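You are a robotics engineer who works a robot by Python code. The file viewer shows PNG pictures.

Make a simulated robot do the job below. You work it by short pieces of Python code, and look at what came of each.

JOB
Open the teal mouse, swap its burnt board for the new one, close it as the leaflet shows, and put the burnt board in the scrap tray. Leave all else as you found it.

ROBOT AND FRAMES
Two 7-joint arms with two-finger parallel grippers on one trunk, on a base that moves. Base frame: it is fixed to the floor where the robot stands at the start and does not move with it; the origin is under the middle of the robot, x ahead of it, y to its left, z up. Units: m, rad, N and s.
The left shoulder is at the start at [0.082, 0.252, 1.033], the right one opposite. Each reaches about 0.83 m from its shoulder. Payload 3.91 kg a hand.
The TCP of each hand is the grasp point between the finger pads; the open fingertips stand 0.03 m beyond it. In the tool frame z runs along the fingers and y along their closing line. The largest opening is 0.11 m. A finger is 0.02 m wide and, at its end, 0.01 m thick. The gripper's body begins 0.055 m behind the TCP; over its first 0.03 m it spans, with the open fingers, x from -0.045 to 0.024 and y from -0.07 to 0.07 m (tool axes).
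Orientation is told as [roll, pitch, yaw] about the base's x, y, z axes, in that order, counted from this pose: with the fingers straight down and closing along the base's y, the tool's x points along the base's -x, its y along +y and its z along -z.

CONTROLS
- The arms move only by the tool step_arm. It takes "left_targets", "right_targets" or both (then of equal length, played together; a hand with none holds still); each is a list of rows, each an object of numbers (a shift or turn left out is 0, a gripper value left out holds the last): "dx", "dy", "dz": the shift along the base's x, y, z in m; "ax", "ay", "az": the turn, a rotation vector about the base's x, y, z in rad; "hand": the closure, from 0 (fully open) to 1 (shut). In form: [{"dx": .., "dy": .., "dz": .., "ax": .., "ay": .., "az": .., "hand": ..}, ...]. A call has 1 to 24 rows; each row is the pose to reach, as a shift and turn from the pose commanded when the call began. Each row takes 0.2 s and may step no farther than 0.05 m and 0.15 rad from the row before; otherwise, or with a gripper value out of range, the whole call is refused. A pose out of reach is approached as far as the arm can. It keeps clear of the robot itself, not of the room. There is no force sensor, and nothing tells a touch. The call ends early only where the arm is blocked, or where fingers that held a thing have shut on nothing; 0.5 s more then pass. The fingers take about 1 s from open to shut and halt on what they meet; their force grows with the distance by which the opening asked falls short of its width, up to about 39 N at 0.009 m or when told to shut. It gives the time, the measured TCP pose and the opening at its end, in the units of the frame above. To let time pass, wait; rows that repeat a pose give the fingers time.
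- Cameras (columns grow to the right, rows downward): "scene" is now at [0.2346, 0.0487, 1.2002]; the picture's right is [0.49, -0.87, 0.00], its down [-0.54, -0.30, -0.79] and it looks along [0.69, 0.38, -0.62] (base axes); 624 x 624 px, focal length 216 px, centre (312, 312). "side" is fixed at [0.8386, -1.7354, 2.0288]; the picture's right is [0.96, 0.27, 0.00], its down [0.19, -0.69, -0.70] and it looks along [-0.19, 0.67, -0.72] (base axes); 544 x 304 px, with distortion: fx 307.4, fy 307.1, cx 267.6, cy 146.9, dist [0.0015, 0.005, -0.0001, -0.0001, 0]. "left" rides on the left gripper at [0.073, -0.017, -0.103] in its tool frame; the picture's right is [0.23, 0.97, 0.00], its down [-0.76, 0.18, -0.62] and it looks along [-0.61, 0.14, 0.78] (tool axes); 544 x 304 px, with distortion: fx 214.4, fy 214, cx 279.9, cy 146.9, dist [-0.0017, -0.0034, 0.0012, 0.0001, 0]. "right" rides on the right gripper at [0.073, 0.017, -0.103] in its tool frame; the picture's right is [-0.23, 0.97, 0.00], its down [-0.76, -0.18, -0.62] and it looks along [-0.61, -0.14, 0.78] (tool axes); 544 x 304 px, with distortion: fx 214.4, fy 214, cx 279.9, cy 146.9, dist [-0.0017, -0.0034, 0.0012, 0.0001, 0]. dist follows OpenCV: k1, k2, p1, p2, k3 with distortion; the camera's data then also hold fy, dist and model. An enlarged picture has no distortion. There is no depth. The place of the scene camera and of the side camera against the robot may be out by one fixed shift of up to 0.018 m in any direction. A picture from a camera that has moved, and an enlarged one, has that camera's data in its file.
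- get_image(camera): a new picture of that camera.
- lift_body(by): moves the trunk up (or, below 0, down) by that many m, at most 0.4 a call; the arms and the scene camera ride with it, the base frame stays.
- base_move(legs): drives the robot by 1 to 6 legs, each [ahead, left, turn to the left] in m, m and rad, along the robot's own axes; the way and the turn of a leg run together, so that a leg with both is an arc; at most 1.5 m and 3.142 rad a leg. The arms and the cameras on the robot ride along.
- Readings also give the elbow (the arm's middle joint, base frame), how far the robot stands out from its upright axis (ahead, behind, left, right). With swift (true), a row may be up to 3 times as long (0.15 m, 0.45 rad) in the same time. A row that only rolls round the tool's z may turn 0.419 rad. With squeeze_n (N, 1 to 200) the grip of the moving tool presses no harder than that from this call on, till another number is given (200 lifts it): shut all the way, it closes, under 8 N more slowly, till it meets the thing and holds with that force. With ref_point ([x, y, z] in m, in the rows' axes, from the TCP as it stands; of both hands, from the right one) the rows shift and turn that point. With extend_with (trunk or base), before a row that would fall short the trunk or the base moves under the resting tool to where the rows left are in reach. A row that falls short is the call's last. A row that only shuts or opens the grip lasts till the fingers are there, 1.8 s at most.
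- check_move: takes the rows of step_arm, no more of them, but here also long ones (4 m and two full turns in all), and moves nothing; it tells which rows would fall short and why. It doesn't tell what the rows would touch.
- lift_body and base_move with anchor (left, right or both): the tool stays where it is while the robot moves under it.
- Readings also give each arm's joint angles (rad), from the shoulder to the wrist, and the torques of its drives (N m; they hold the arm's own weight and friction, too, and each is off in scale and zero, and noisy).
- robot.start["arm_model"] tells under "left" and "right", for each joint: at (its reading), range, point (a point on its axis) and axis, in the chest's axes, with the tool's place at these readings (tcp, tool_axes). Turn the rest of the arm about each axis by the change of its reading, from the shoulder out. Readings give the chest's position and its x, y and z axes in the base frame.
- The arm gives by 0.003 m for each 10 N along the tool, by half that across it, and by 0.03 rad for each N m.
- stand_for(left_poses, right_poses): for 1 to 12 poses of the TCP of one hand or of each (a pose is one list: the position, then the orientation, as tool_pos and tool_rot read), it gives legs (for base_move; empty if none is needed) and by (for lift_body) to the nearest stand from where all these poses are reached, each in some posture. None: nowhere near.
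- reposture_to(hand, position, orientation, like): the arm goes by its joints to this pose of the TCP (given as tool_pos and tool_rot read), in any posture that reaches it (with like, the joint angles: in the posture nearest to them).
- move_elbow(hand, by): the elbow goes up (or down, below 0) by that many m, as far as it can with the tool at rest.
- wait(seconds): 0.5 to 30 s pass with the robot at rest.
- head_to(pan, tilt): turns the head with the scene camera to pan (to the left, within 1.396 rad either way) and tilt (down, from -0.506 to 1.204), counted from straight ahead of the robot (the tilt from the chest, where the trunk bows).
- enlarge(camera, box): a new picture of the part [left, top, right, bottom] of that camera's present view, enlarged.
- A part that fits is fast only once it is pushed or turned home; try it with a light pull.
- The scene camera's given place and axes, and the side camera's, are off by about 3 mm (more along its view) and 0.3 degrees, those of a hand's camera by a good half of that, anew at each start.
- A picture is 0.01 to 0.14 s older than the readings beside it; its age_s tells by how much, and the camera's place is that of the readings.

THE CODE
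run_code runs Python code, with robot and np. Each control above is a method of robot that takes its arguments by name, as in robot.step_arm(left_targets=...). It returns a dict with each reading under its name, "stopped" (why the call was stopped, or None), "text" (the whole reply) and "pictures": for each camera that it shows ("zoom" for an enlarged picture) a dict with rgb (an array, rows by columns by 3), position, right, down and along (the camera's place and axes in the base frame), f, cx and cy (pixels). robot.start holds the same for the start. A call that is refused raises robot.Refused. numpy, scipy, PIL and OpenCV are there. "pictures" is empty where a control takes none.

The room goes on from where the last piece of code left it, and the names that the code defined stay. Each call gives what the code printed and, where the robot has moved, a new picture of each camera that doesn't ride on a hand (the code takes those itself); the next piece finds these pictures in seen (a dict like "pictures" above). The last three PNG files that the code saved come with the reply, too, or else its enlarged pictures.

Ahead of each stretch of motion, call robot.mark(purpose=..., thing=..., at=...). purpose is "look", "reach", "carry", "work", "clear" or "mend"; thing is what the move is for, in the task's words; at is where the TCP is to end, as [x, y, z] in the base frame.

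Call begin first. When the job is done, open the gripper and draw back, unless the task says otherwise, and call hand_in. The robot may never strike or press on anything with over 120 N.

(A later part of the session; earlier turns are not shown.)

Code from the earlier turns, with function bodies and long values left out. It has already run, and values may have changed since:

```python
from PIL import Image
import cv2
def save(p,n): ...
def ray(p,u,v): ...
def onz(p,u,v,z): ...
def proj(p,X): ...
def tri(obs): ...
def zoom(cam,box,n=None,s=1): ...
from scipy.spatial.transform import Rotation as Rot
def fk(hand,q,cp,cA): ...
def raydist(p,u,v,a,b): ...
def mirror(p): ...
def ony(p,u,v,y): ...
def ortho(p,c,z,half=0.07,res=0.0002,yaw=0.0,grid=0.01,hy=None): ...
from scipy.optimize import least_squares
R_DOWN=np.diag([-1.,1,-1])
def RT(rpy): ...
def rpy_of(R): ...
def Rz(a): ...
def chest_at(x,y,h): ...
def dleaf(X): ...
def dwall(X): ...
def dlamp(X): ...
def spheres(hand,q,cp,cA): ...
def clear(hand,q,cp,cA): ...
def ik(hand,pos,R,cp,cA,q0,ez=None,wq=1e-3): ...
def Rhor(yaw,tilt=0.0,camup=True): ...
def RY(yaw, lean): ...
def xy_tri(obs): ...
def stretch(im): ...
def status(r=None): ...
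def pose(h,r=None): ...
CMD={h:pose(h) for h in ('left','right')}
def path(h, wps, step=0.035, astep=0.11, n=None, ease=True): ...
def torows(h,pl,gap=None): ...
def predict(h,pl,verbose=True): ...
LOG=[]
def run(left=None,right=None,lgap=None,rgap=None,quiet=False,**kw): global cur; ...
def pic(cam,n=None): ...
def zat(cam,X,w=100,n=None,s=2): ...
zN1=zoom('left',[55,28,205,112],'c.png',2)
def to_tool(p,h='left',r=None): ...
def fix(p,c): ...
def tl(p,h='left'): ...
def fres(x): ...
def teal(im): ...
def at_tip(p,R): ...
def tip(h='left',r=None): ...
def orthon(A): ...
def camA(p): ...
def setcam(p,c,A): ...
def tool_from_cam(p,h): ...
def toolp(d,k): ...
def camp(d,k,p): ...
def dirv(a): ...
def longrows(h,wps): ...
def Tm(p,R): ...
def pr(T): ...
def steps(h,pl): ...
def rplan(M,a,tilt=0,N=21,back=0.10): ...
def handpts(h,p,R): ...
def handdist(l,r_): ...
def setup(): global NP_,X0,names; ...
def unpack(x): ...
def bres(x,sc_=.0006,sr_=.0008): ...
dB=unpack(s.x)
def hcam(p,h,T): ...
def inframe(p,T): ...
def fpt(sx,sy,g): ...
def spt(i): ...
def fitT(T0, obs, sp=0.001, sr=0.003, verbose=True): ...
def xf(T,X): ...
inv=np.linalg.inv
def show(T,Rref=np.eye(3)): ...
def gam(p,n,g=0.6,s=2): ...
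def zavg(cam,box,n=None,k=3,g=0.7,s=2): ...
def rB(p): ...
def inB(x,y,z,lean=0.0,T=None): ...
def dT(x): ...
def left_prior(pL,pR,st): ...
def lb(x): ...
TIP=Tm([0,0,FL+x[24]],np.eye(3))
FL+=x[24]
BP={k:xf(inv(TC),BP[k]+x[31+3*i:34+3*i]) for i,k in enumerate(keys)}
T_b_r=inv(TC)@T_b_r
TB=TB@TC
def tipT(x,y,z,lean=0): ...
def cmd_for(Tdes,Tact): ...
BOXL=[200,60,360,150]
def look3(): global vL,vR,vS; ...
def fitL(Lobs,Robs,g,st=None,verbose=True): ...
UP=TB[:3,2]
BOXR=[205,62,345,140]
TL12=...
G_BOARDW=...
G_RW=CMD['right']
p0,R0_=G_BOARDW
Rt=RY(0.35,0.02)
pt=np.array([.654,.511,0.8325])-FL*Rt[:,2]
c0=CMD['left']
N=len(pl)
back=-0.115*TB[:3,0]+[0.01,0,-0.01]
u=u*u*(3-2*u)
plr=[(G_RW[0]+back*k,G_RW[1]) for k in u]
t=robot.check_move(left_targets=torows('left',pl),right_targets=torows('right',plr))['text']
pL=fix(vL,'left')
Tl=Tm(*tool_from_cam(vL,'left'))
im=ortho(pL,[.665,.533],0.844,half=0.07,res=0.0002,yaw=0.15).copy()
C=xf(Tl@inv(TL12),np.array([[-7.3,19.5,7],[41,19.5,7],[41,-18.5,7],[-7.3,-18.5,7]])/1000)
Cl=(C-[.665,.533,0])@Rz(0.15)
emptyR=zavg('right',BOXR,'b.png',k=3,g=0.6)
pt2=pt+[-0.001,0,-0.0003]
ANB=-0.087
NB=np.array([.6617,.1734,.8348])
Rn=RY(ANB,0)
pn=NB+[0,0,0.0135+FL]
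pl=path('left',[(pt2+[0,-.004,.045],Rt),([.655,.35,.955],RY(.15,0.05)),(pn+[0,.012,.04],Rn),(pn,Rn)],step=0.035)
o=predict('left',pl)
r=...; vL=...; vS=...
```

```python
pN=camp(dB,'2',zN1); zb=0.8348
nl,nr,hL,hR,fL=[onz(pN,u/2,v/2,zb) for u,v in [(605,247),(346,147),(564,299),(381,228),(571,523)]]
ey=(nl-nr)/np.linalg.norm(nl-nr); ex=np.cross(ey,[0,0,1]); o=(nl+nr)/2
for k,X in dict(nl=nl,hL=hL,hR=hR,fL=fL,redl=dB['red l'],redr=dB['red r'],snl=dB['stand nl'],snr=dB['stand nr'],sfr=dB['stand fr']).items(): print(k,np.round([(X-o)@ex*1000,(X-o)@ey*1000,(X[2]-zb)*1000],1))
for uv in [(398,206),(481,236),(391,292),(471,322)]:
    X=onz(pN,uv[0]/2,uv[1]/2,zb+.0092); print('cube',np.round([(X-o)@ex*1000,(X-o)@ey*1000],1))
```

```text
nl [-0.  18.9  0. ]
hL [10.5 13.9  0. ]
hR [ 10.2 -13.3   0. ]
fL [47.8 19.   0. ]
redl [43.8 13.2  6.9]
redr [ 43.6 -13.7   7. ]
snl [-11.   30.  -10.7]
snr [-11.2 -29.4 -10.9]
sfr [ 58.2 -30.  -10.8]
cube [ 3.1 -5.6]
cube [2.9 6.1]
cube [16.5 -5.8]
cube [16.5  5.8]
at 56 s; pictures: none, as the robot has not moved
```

```python
NP={k:np.array(v)/1000 for k,v in {'rl':(-10.35,18.95,0),'rr':(-10.35,-18.95,0),'crl':(-7.3,5.85,9.2),'crr':(-7.3,-5.85,9.2),'cfl':(6.2,5.85,9.2),'cfr':(6.2,-5.85,9.2),'crlb':(-7.3,5.85,0),'crrb':(-7.3,-5.85,0),'redL':(33.4,13.5,6.8),'redR':(33.4,-13.5,6.8),'hL':(0,13.55,0),'hR':(0,-13.55,0),'fr':(37.5,-18.95,0),'fl':(37.5,18.95,0),'snl':(-21.35,30,-10.7),'snr':(-21.5,-29.4,-10.8),'sfr':(47.9,-30,-10.8)}.items()}
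TN=Tm(o+0.01035*ex,np.stack([ex,ey,[0,0,1]],1))
def fitN(Lobs,Sb,St):
    t,R=tool_from_cam(vL,'left'); t2,R2=pose('left'); T0=inv(TN)@Tm(.6*t+.4*t2,orthon(.6*R+.4*R2)); S=inframe(fix(vS,'scene'),TN)
    def f(x):
        T=T0@dT(x[:6]); pL=hcam(vL,'left',T); pS={**S,'position':S['position']+x[6:9]}; e=[]
        for k,u,v in Lobs: e+=list((proj(pL,NP[k])[0]*2-[u,v])/1.7)
        for k,u,v in Sb: e+=list((proj(pS,NP[k])[0]*2-[u,v])/1.7)
        for X,u,v in St: e+=list((proj(pS,xf(T,X))[0]*2-[u,v])/1.7)
        return np.r_[e,x[:3]/.0015,x[3:5]/.002,x[5]/.01,x[6:9]/.002]
    s=least_squares(f,np.zeros(9),x_scale=1e-3,method='lm'); T=T0@dT(s.x[:6])
    print(s.fun.round(1),(np.sqrt(np.diag(inv(s.jac.T@s.jac)))*1000).round(2)); print('prior',show(T0@TIP,R_DOWN)); print('tip',show(T@TIP,R_DOWN)); return T
TLn=fitN([('rl',741,233),('rr',389,150),('crl',615,271),('crr',500,246),('cfl',585,385),('cfr',476,362),('crlb',616,232),('crrb',508,208),('redL',588,579),('snl',857,118)],
 [('rl',406,696),('rr',720,772),('fr',860,468),('redL',588,394),('snl',286,808),('snr',780,938),('sfr',977,491)],
 [(spt(2),57,51),(spt(1),242,95),(spt(-1),700,203),(spt(-2),891,248),(fpt(1,1,.0189),469,629)])
```

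```text
[-1.2 -0.7 -1.2  1.9  0.4 -0.4  1.8 -0.  -0.9 -0.9  0.2 -0.3 -2.  -0.2
 -1.7  0.   1.1 -0.6  0.1  0.6  0.9  0.4 -0.1  2.1 -1.1  0.7 -1.1 -0.5
  0.6 -0.4 -2.  -1.7 -1.  -1.6 -0.3  0.4 -0.7 -0.1 -0.2 -0.5  1.1 -0.4
  3.7  1.6 -0.4  0.  -0.   0.3 -0.6 -0.4  0.8  0.2 -0.8] [0.18 0.08 0.32 1.04 1.26 2.03 0.6  0.27 0.76]
prior pos mm [-0.12 -0.03 12.81] rot mrad [ 0.3  1.4 -6.4]
tip pos mm [ 0.52 -0.03 12.86] rot mrad [-0.2  0.2 -2.5]
at 56 s; pictures: none, as the robot has not moved
```

```python
p0,R0_=CMD['left']; p1=p0+[-0.0005,0,-0.007]
robot.mark(purpose='reach',thing='new board',at=p1.tolist())
r=run(left=path('left',[(p1,None)],n=2))
vL=zavg('left',BOXL,'b.png',k=2,g=0.8); vS=zavg('scene',[275,335,315,375],'c.png',k=2,g=0.8)
```

```text
left pos [0.6617 0.1733 0.8706] err mm [ 0.5 -0.1 -0.7] rot [0.0, 0.001, -0.091] rerr [ 0.     0.001 -0.004] gap 0.0189 
   q [1.6, 0.731, -2.07, 1.265, -1.461, 1.016, -2.419] elbow [0.4573, 0.3427, 1.2196] clear [0.038 0.069 0.474] 
   tau [25.57, 0.07, 7.4, -2.46, 0.11, -0.09, -0.24] chest [0.0591, -0.0087, 1.2617]
["left joints allow a turn about the tool's z of: [0.524, -5.411]"]
at 57 s; pictures: scene, side, b.png, c.png
```

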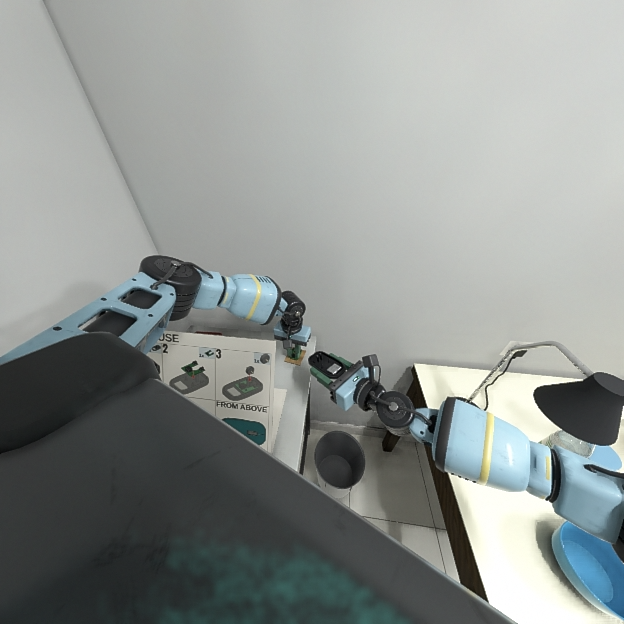

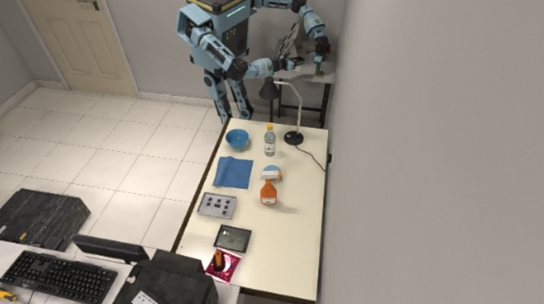

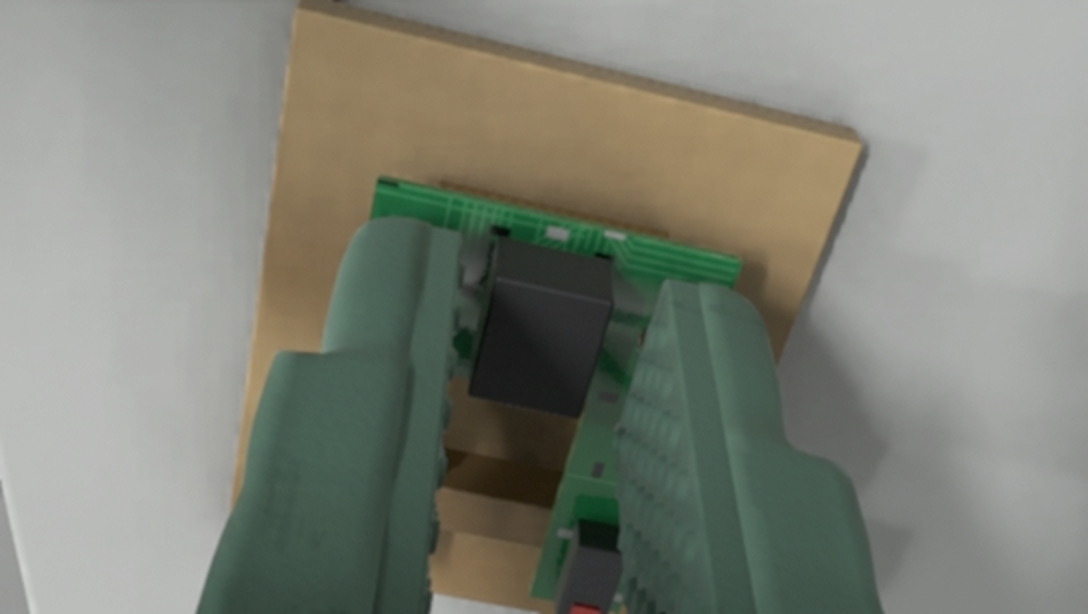

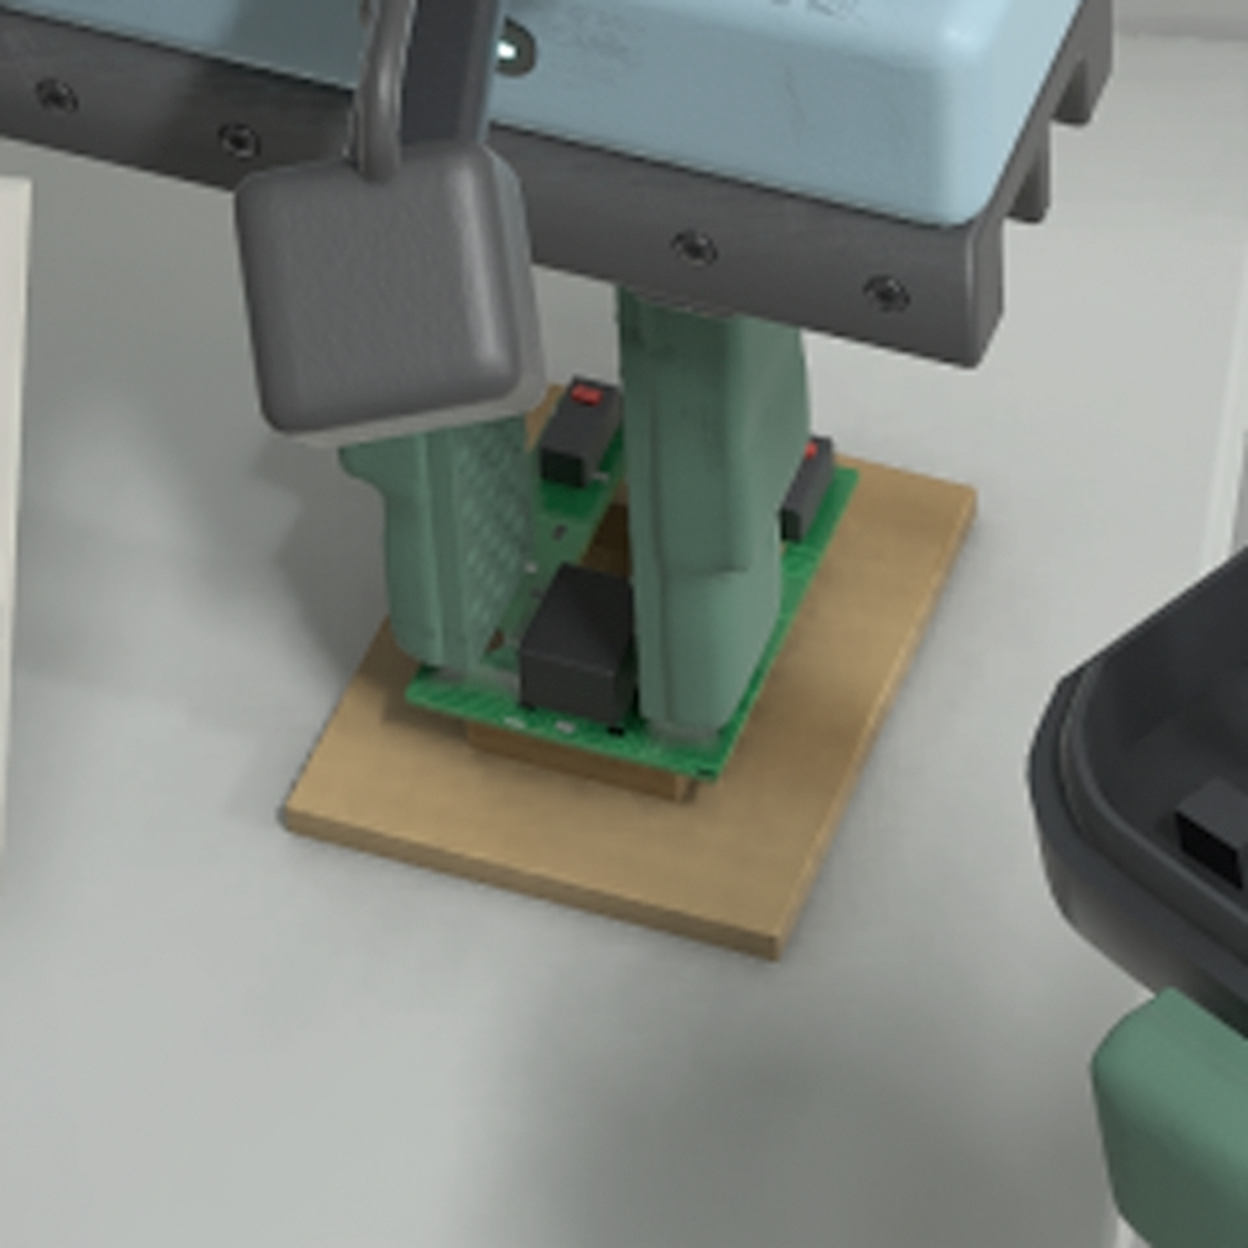

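```python
TLn=fitN([('rl',742,259),('rr',378,177),('crl',612,303),('crr',494,277),('cfl',580,418),('cfr',468,395),('crlb',613,260),('crrb',501,237),('snl',861,143),('snr',297,8)],
 [('rl',405,697),('rr',719,773),('fr',859,469),('redL',587,395),('snl',285,809),('snr',779,939),('sfr',976,492)],
 [(spt(2),56,96),(spt(1),239,140),(spt(-1),694,248),(spt(-2),885,294),(fpt(1,1,.0189),465,669)])
p0,R0_=CMD['left']
robot.mark(purpose='reach',thing='new board',at=p0.tolist())
r=run(left=[(p0,R0_)],lgap=0.0,squeeze_n=30)
nL0=zavg('left',BOXL,k=2)
ph=G_BOARDW[0]+TB[:3,:3]@[0,-0.0005,0.022]; Rh=G_BOARDW[1]
pl=path('left',[(p0+[0,0,.03],R0_),([.645,.178,1.02],RY(.2,.08)),(ph+.022*UP+[.005,.008,0],RY(.8,.2)),(ph,Rh)],step=0.028)
N=len(pl); u=np.clip((np.arange(N)-4)/(N-6),0,1); u=u*u*(3-2*u); pr0=CMD['right'][0]
plr=[(pr0+(G_RW[0]-pr0)*k,G_RW[1]) for k in u]
predict('left',pl); print(steps('left',pl),steps('right',plr),min(handdist(a,b) for a,b in zip(pl[:-2],plr)))
ok=True
for a,b in zip(pl,plr):
    T=T_b_r@inv(Tm(*b))@Tm(*a)@TIP; print((T[:3,3]*1000).round(0),end=' ')
    if T[2,3]<0.034 and np.linalg.norm(T[:2,3])<0.11: ok=False
t=robot.check_move(left_targets=torows('left',pl),right_targets=torows('right',plr))['text']; print(t)
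if ok and t.startswith('every') and 0.0100<r['left_finger_gap']<0.012:
    robot.mark(purpose='carry',thing='new board',at=ph.tolist())
    r=run(left=pl,right=plr)
    BOXR=[195,28,365,124]; look3()
```

```text
[-1.3  0.4 -1.4  1.8  0.2 -1.1  0.9 -0.3 -0.4 -1.   0.4 -0.4 -2.2 -0.1
 -1.7 -0.7  0.3 -0.3  1.2  1.   0.7  0.4 -0.1  2.1 -1.1  0.6 -1.2 -0.7
  0.4 -0.4 -2.  -1.6 -1.  -1.7 -0.5  0.2 -0.4 -0.1  0.2  0.1  0.8 -0.2
  4.   1.1 -0.9 -0.4  0.1  0.5 -0.3 -0.1  1.   0.3 -0.9] [0.17 0.07 0.3  1.08 1.31 2.05 0.59 0.27 0.76]
prior pos mm [-1.22  1.05  6.55] rot mrad [ 0.8  1.1 -5.1]
tip pos mm [0.21 0.47 6.43] rot mrad [-0.1  0.5 -4.4]
left pos [0.6609 0.172  0.8721] err mm [-0.3 -1.4  0.8] rot [0.0, 0.002, -0.091] rerr [ 0.     0.002 -0.004] gap 0.0111 
   q [1.602, 0.731, -2.068, 1.265, -1.461, 1.018, -2.417] elbow [0.4614, 0.3429, 1.2211] clear [0.039 0.068 0.473] 
   tau [26.47, 0.62, 7.2, -2.3, 0.03, -0.03, -0.21] chest [0.0593, -0.0087, 1.2617]
["left joints allow a turn about the tool's z of: [0.524, -5.411]"]
left rows 14 min clear [0.044 0.07  0.436] err 0.0 q end [ 1.94  0.93 -2.05  1.67 -1.24  1.22 -1.27] elbow [0.431 0.405 1.299]
(np.float64(0.03149192523372901), 0.1036890006364711) (np.float64(0.01982543164622204), 0.0) 0.043311049111170175
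[201. -27. -83.] [195. -26. -56.] [188. -23. -26.] [181. -19.   4.] [173. -14.  30.] [163.  -9.  46.] [145.  -6.  52.] [120.  -3.  57.] [92. -1. 61.] [63.  1. 62.] [37.  3. 63.] [16.  4. 61.] [ 5.  3. 48.] [ 2.  2. 37.] every row is in reach
left pos [0.5994 0.1459 1.0291] err mm [ 0.8 -0.3 -0.1] rot [0.006, 0.204, 0.957] rerr [-0.001  0.    -0.002] gap 0.0111 
   q [1.939, 0.934, -2.04, 1.658, -1.241, 1.227, -1.281] elbow [0.4262, 0.4027, 1.3014] clear [0.051 0.111 0.435] 
   tau [21.86, -2.31, 8.74, -2.32, 0.15, -0.16, -0.25] chest [0.0576, -0.0109, 1.2631]
right pos [0.5855 0.1259 0.9623] err mm [-1.1 -0.2  0.4] rot [0.03, 1.37, -2.162] rerr [-0.001 -0.    -0.001] gap 0.0592 
   q [1.101, -0.171, -1.559, 1.019, -0.976, -0.002, -1.171] elbow [0.2835, -0.2501, 1.0782] clear [0.056 0.196 0.147] 
   tau [14.13, -8.64, 6.19, 8.62, -0.09, -0.41, 0.09] chest [0.0576, -0.0109, 1.2631]
["left joints allow a turn about the tool's z of: [1.745, -4.363]", "right joints allow a turn about the tool's z of: [6.283, -3.665]"]
at 61 s; pictures: scene, side, a.png, b.png, c.png
```

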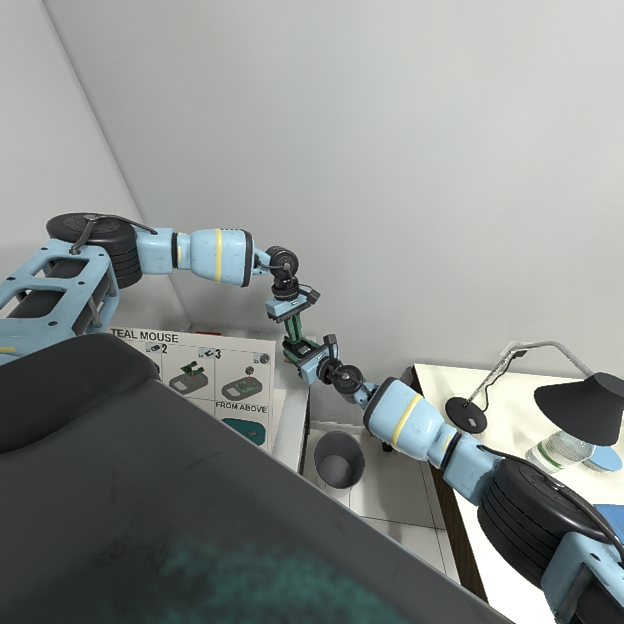

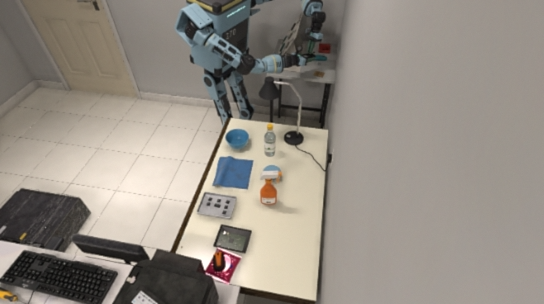

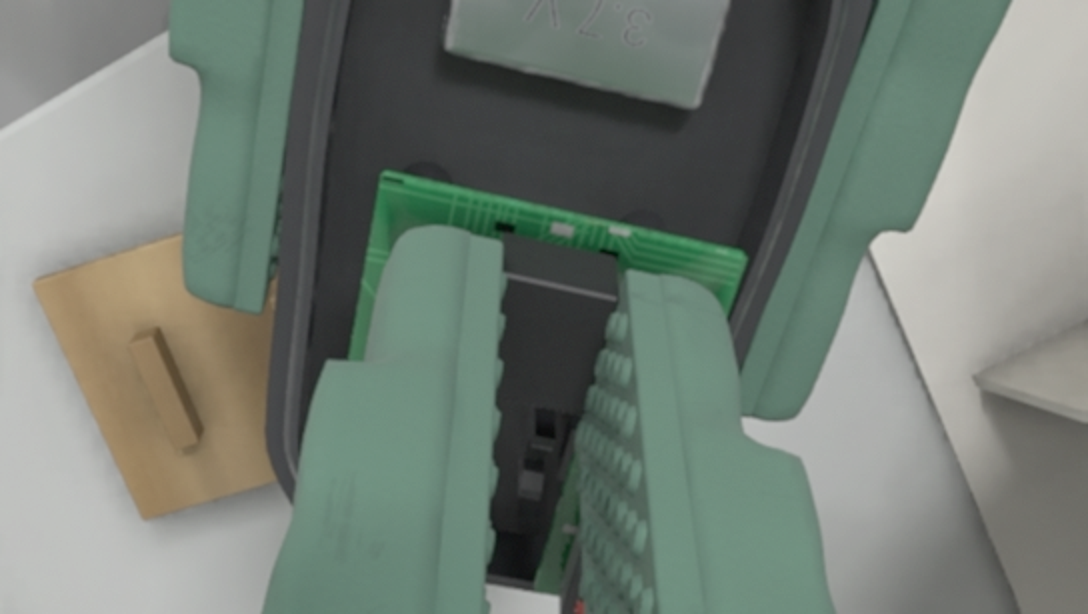

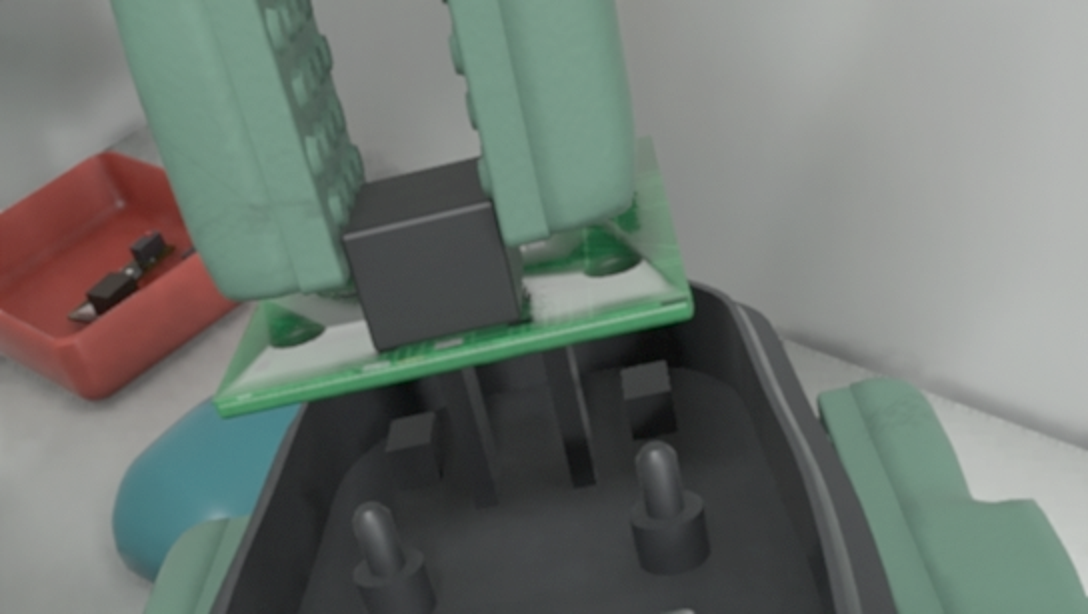

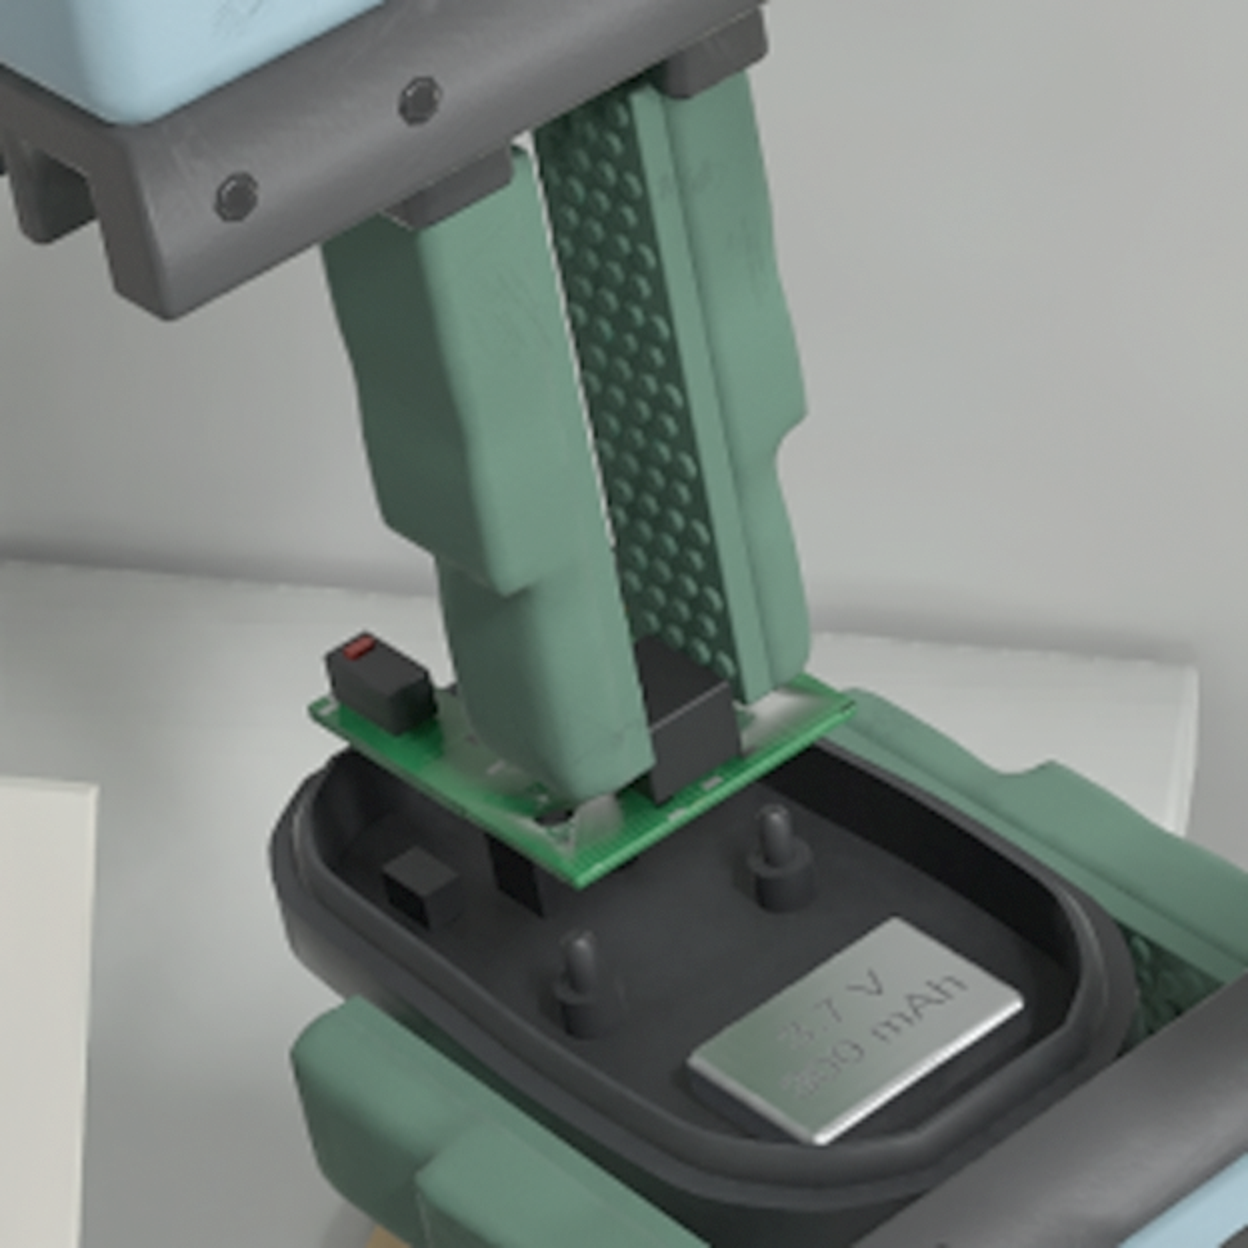

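```python
def fitAll(T0part,model,Lb=(),Lp=(),Rp=(),Rt=(),Sb=(),Sp=(),St=(),g=0.011,ref=np.eye(3),spr=0.03):
    T0=left_prior(vL,vR,LOG[-1]); S=inframe(fix(vS,'scene'),TB); pR=rB(vR)
    def f(x):
        T=T0@dT(x[:6]); pL=hcam(vL,'left',T); pS={**S,'position':S['position']+x[6:9]}; P=T@T0part@dT(x[9:15]); e=[]
        for k,u,v in Lb: e+=list((proj(pL,BP[k])[0]*2-[u,v]))
        for k,u,v in Sb: e+=list((proj(pS,BP[k])[0]*2-[u,v]))
        for p,ob in ((pL,Lp),(pR,Rp),(pS,Sp)):
            for k,u,v in ob: e+=list((proj(p,xf(P,model[k]))[0]*2-[u,v]))
        for p,ob in ((pR,Rt),(pS,St)):
            for k,u,v in ob: e+=list((proj(p,xf(T,spt(k) if isinstance(k,int) else fpt(*k,g)))[0]*2-[u,v]))
        return np.r_[np.array(e)/1.7,x[:3]/.0015,x[3:6]/.0025,x[6:9]/.001,x[9:12]/.001,x[12:15]/spr]
    s=least_squares(f,np.zeros(15),x_scale=1e-3,method='lm'); T=T0@dT(s.x[:6]); P=T@T0part@dT(s.x[9:15])
    print(s.fun.round(1)); print('tip',show(T@TIP,R_DOWN)); print('part',show(P,ref)); return T,P
TL13,PB13=fitAll(inv(TLn),NP,Lb=[('bat fl',696,107),('bat fr',447,51),('rf R',262,313),('fork Lf',529,498)],Lp=[('rl',748,253),('rr',383,170),('crl',619,297)],
 Rp=[('rl',214,403),('rr',691,299),('crl',343,237),('fr',653,137),('crlb',379,352),('crrb',523,320)],Rt=[((1,1),346,286),((1,-1),506,248)],
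 Sb=[('bat rl',818,1142),('bat rr',1022,1003),('pin L',578,940),('pin R',771,812),('rf L',357,997)],Sp=[('rl',578,877),('rr',858,701),('redL',360,646),('fl',308,707),('crr',726,682)],St=[(2,236,197),(1,419,101),((1,-1),746,704),((1,1),652,766)])
```

```text
[ 1.7 -0.8 -1.3  0.3 -1.6 -0.2  0.2 -0.8 -0.9  0.4 -0.1  0.7 -0.6 -2.6
  0.6 -0.3 -0.6 -0.8 -0.6  1.4 -0.7  1.5  0.1 -0.3  0.3 -0.1  0.4 -0.6
 -0.3 -0.3 -1.4  0.1 -0.6  0.5 -0.6  0.6 -0.9  1.  -0.3  1.1  0.6 -0.1
  1.7  0.   2.4 -0.8 -0.6 -0.9  2.8 -0.9 -0.6  0.2 -0.5 -0.1  0.3  1.4
 -0.8 -0.1  0.3 -0.7  0.6 -0.3 -0.5 -0.5 -0.5 -0.3 -0.9 -0.9  0.4  0.3
 -0.   0.3 -0.3]
tip pos mm [ 1.93  0.52 37.08] rot mrad [1.7 4.5 1.3]
part pos mm [ 0.77  0.46 30.91] rot mrad [ 0.4 12.3 -2.7]
at 61 s; pictures: none, as the robot has not moved
```

```python
def part_to(P,TL,pos,rot=(0,0,0)):
    Pd=Tm(np.array(pos)/1000,Rot.from_rotvec(rot).as_matrix()); return cmd_for(Pd@inv(P)@TL,TL)
tg=part_to(PB13,TL13,(3.0,-0.1,27.2),(0,.007,0))
robot.mark(purpose='carry',thing='new board',at=tg[0].tolist())
r=run(left=path('left',[tg],n=2)); look3()
```

```text
left pos [0.6004 0.1478 1.0245] err mm [ 0.6  0.9 -0.6] rot [0.008, 0.194, 0.957] rerr [ 0.003 -0.001 -0.005] gap 0.0111 
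   q [1.932, 0.932, -2.046, 1.656, -1.255, 1.22, -1.279] elbow [0.429, 0.4045, 1.298] clear [0.05  0.11  0.435] 
   tau [21.88, -2.11, 8.97, -2.44, 0.24, -0.04, -0.24] chest [0.0576, -0.0111, 1.2631]
["left joints allow a turn about the tool's z of: [1.745, -4.363]"]
at 62 s; pictures: scene, side, a.png, b.png, c.png
```

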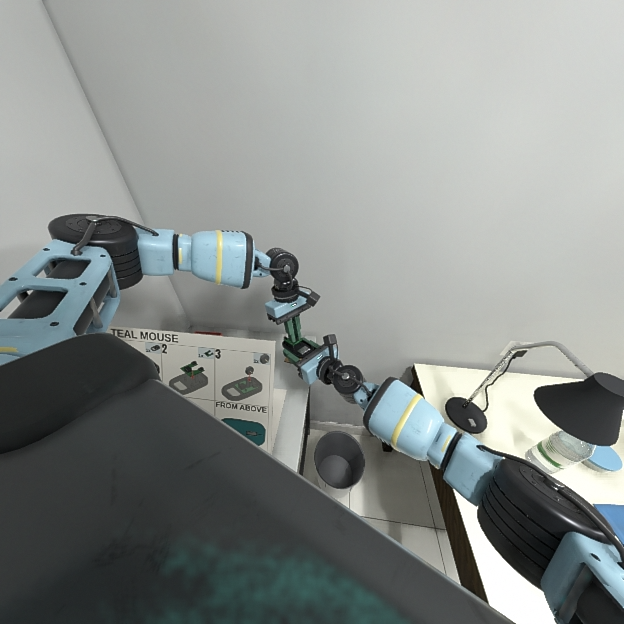

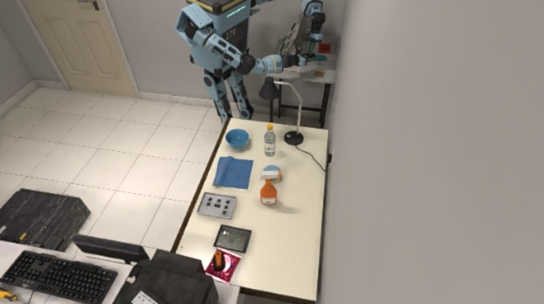

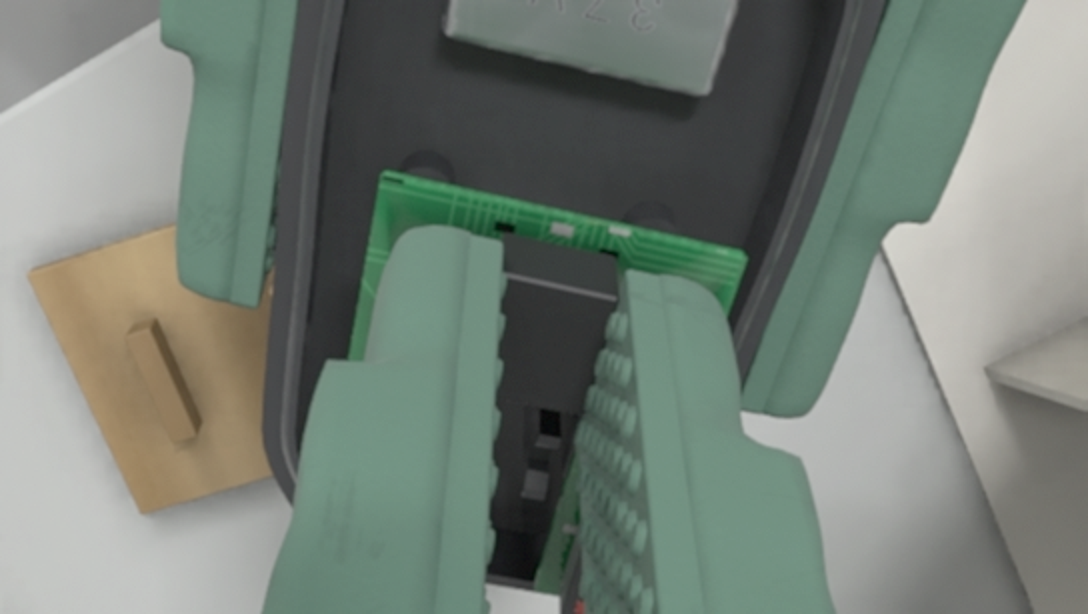

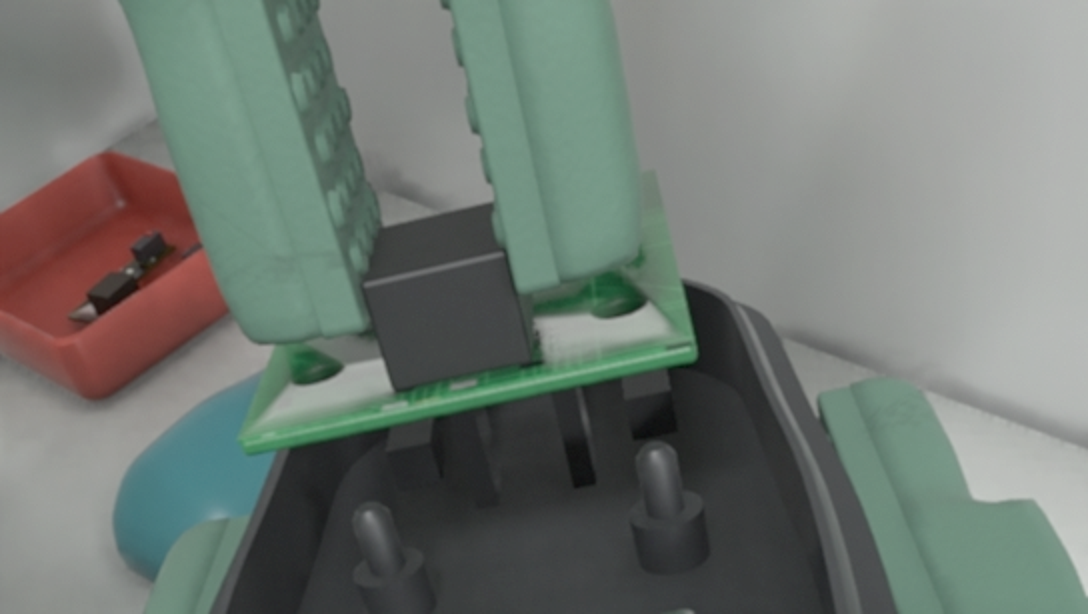

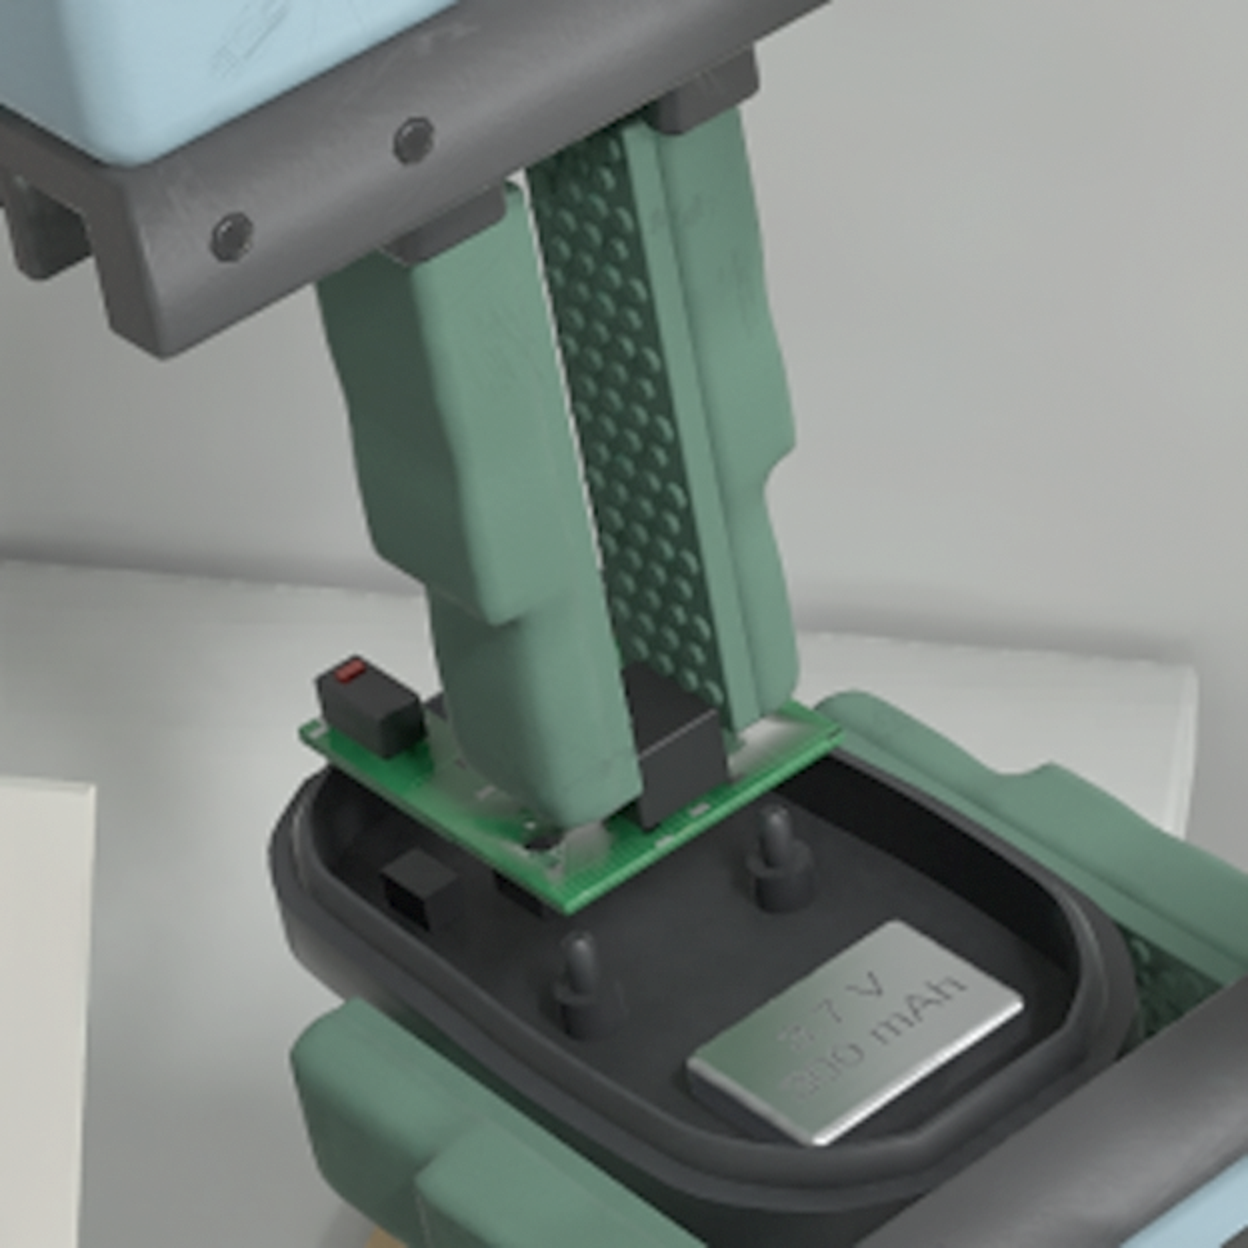

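```python
TL14,PB14=fitAll(inv(TL13)@PB13,NP,Lb=[('bat fl',709,96),('bat fr',446,37),('rf R',257,308),('fork Lf',533,499)],Lp=[('rl',748,253),('rr',383,170),('crl',619,297)],
 Rp=[('rl',238,441),('rr',695,344),('crl',362,284),('fr',655,170),('crlb',395,392),('crrb',534,361)],Rt=[((1,1),366,329),((1,-1),519,294)],
 Sb=[('bat rl',818,1144),('bat rr',1022,1005),('pin L',578,942),('pin R',771,814),('rf L',357,998)],Sp=[('rl',567,904),('rr',845,727),('redL',350,670),('fl',298,730),('crr',713,708)],St=[(2,231,237),(1,413,140),((1,-1),735,732),((1,1),641,794)],spr=0.005)
for uv in [(403,459),(413,305),(515,340)]:
    X=onz(pN,uv[0]/2,uv[1]/2,zb); print('slot',xf(inv(TN),X)*1000)
pL=inframe(hcam(vL,'left',TL14),PB14); print('slot L front',onz(pL,535/2,591/2,0)*1000)
pR=rB(emptyR)
for uv in [(432,117),(467,110),(563,88),(596,81),(438,83),(466,76),(562,53),(592,47)]: print('fork',onz(pR,uv[0]/2,uv[1]/2,.024)*1000)
```

```text
[ 0.1 -1.4  0.2  0.3 -0.9 -0.5  0.2 -1.  -1.1  0.2 -0.3  0.4 -0.9 -2.8
  0.4 -0.6 -0.9 -0.3 -0.4  1.3 -0.5  1.8  0.4 -0.3  0.5 -0.3 -0.2 -1.3
 -0.2 -0.3 -1.1  0.3 -0.1 -0.  -0.9  0.6 -0.9  1.  -0.1  1.6  0.6 -0.
  1.7  0.1  3.2  0.1 -0.9 -0.2  2.2 -0.4 -0.3 -0.  -0.2  0.1  0.1  0.9
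 -0.8 -0.6  0.5 -0.8  0.3  0.1  0.  -0.6 -0.2 -0.4 -0.9  0.   0.   0.
 -0.1 -0.3  0.3]
tip pos mm [ 4.71  0.68 32.6 ] rot mrad [ 1.3 -4.5  0.6]
part pos mm [ 3.62  0.66 26.43] rot mrad [-0.2  2.  -1.8]
slot [36.503 -7.681  0.   ]
slot [10.1398 -7.9479  0.    ]
slot [9.7021 7.3705 0.    ]
slot L front [37.7059  7.796   0.    ]
fork [21.204   6.6383 24.    ]
fork [20.9985  3.714  24.    ]
fork [21.0774 -4.1864 24.    ]
fork [20.9767 -6.874  24.    ]
fork [29.0584  6.6275 24.    ]
fork [29.2115  4.1962 24.    ]
fork [29.4822 -4.0888 24.    ]
fork [29.2696 -6.6533 24.    ]
at 62 s; pictures: none, as the robot has not moved
```

```python
def dB_(x,y,z,base=None):
    p0,R0=base or CMD['left']; return (p0+TB[:3,:3]@np.array([x,y,z])/1000,R0)
pl=[dB_(-.3,-.6,-.4),dB_(-.3,-.6,-2),dB_(-.3,-.6,-4)]
robot.mark(purpose='carry',thing='new board',at=pl[-1][0].tolist())
r=run(left=pl); look3()
```

```text
left pos [0.5993 0.1451 1.0202] err mm [-0.3 -0.6 -1.1] rot [0.007, 0.197, 0.958] rerr [ 0.     0.    -0.004] gap 0.0111 
   q [1.922, 0.927, -2.046, 1.656, -1.258, 1.211, -1.274] elbow [0.4325, 0.3979, 1.2926] clear [0.049 0.111 0.433] 
   tau [22.83, -2.59, 8.55, -1.98, 0.12, -0.16, -0.15] chest [0.0577, -0.0109, 1.263]
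["left joints allow a turn about the tool's z of: [1.745, -4.363]"]
at 63 s; pictures: scene, side, a.png, b.png, c.png
```

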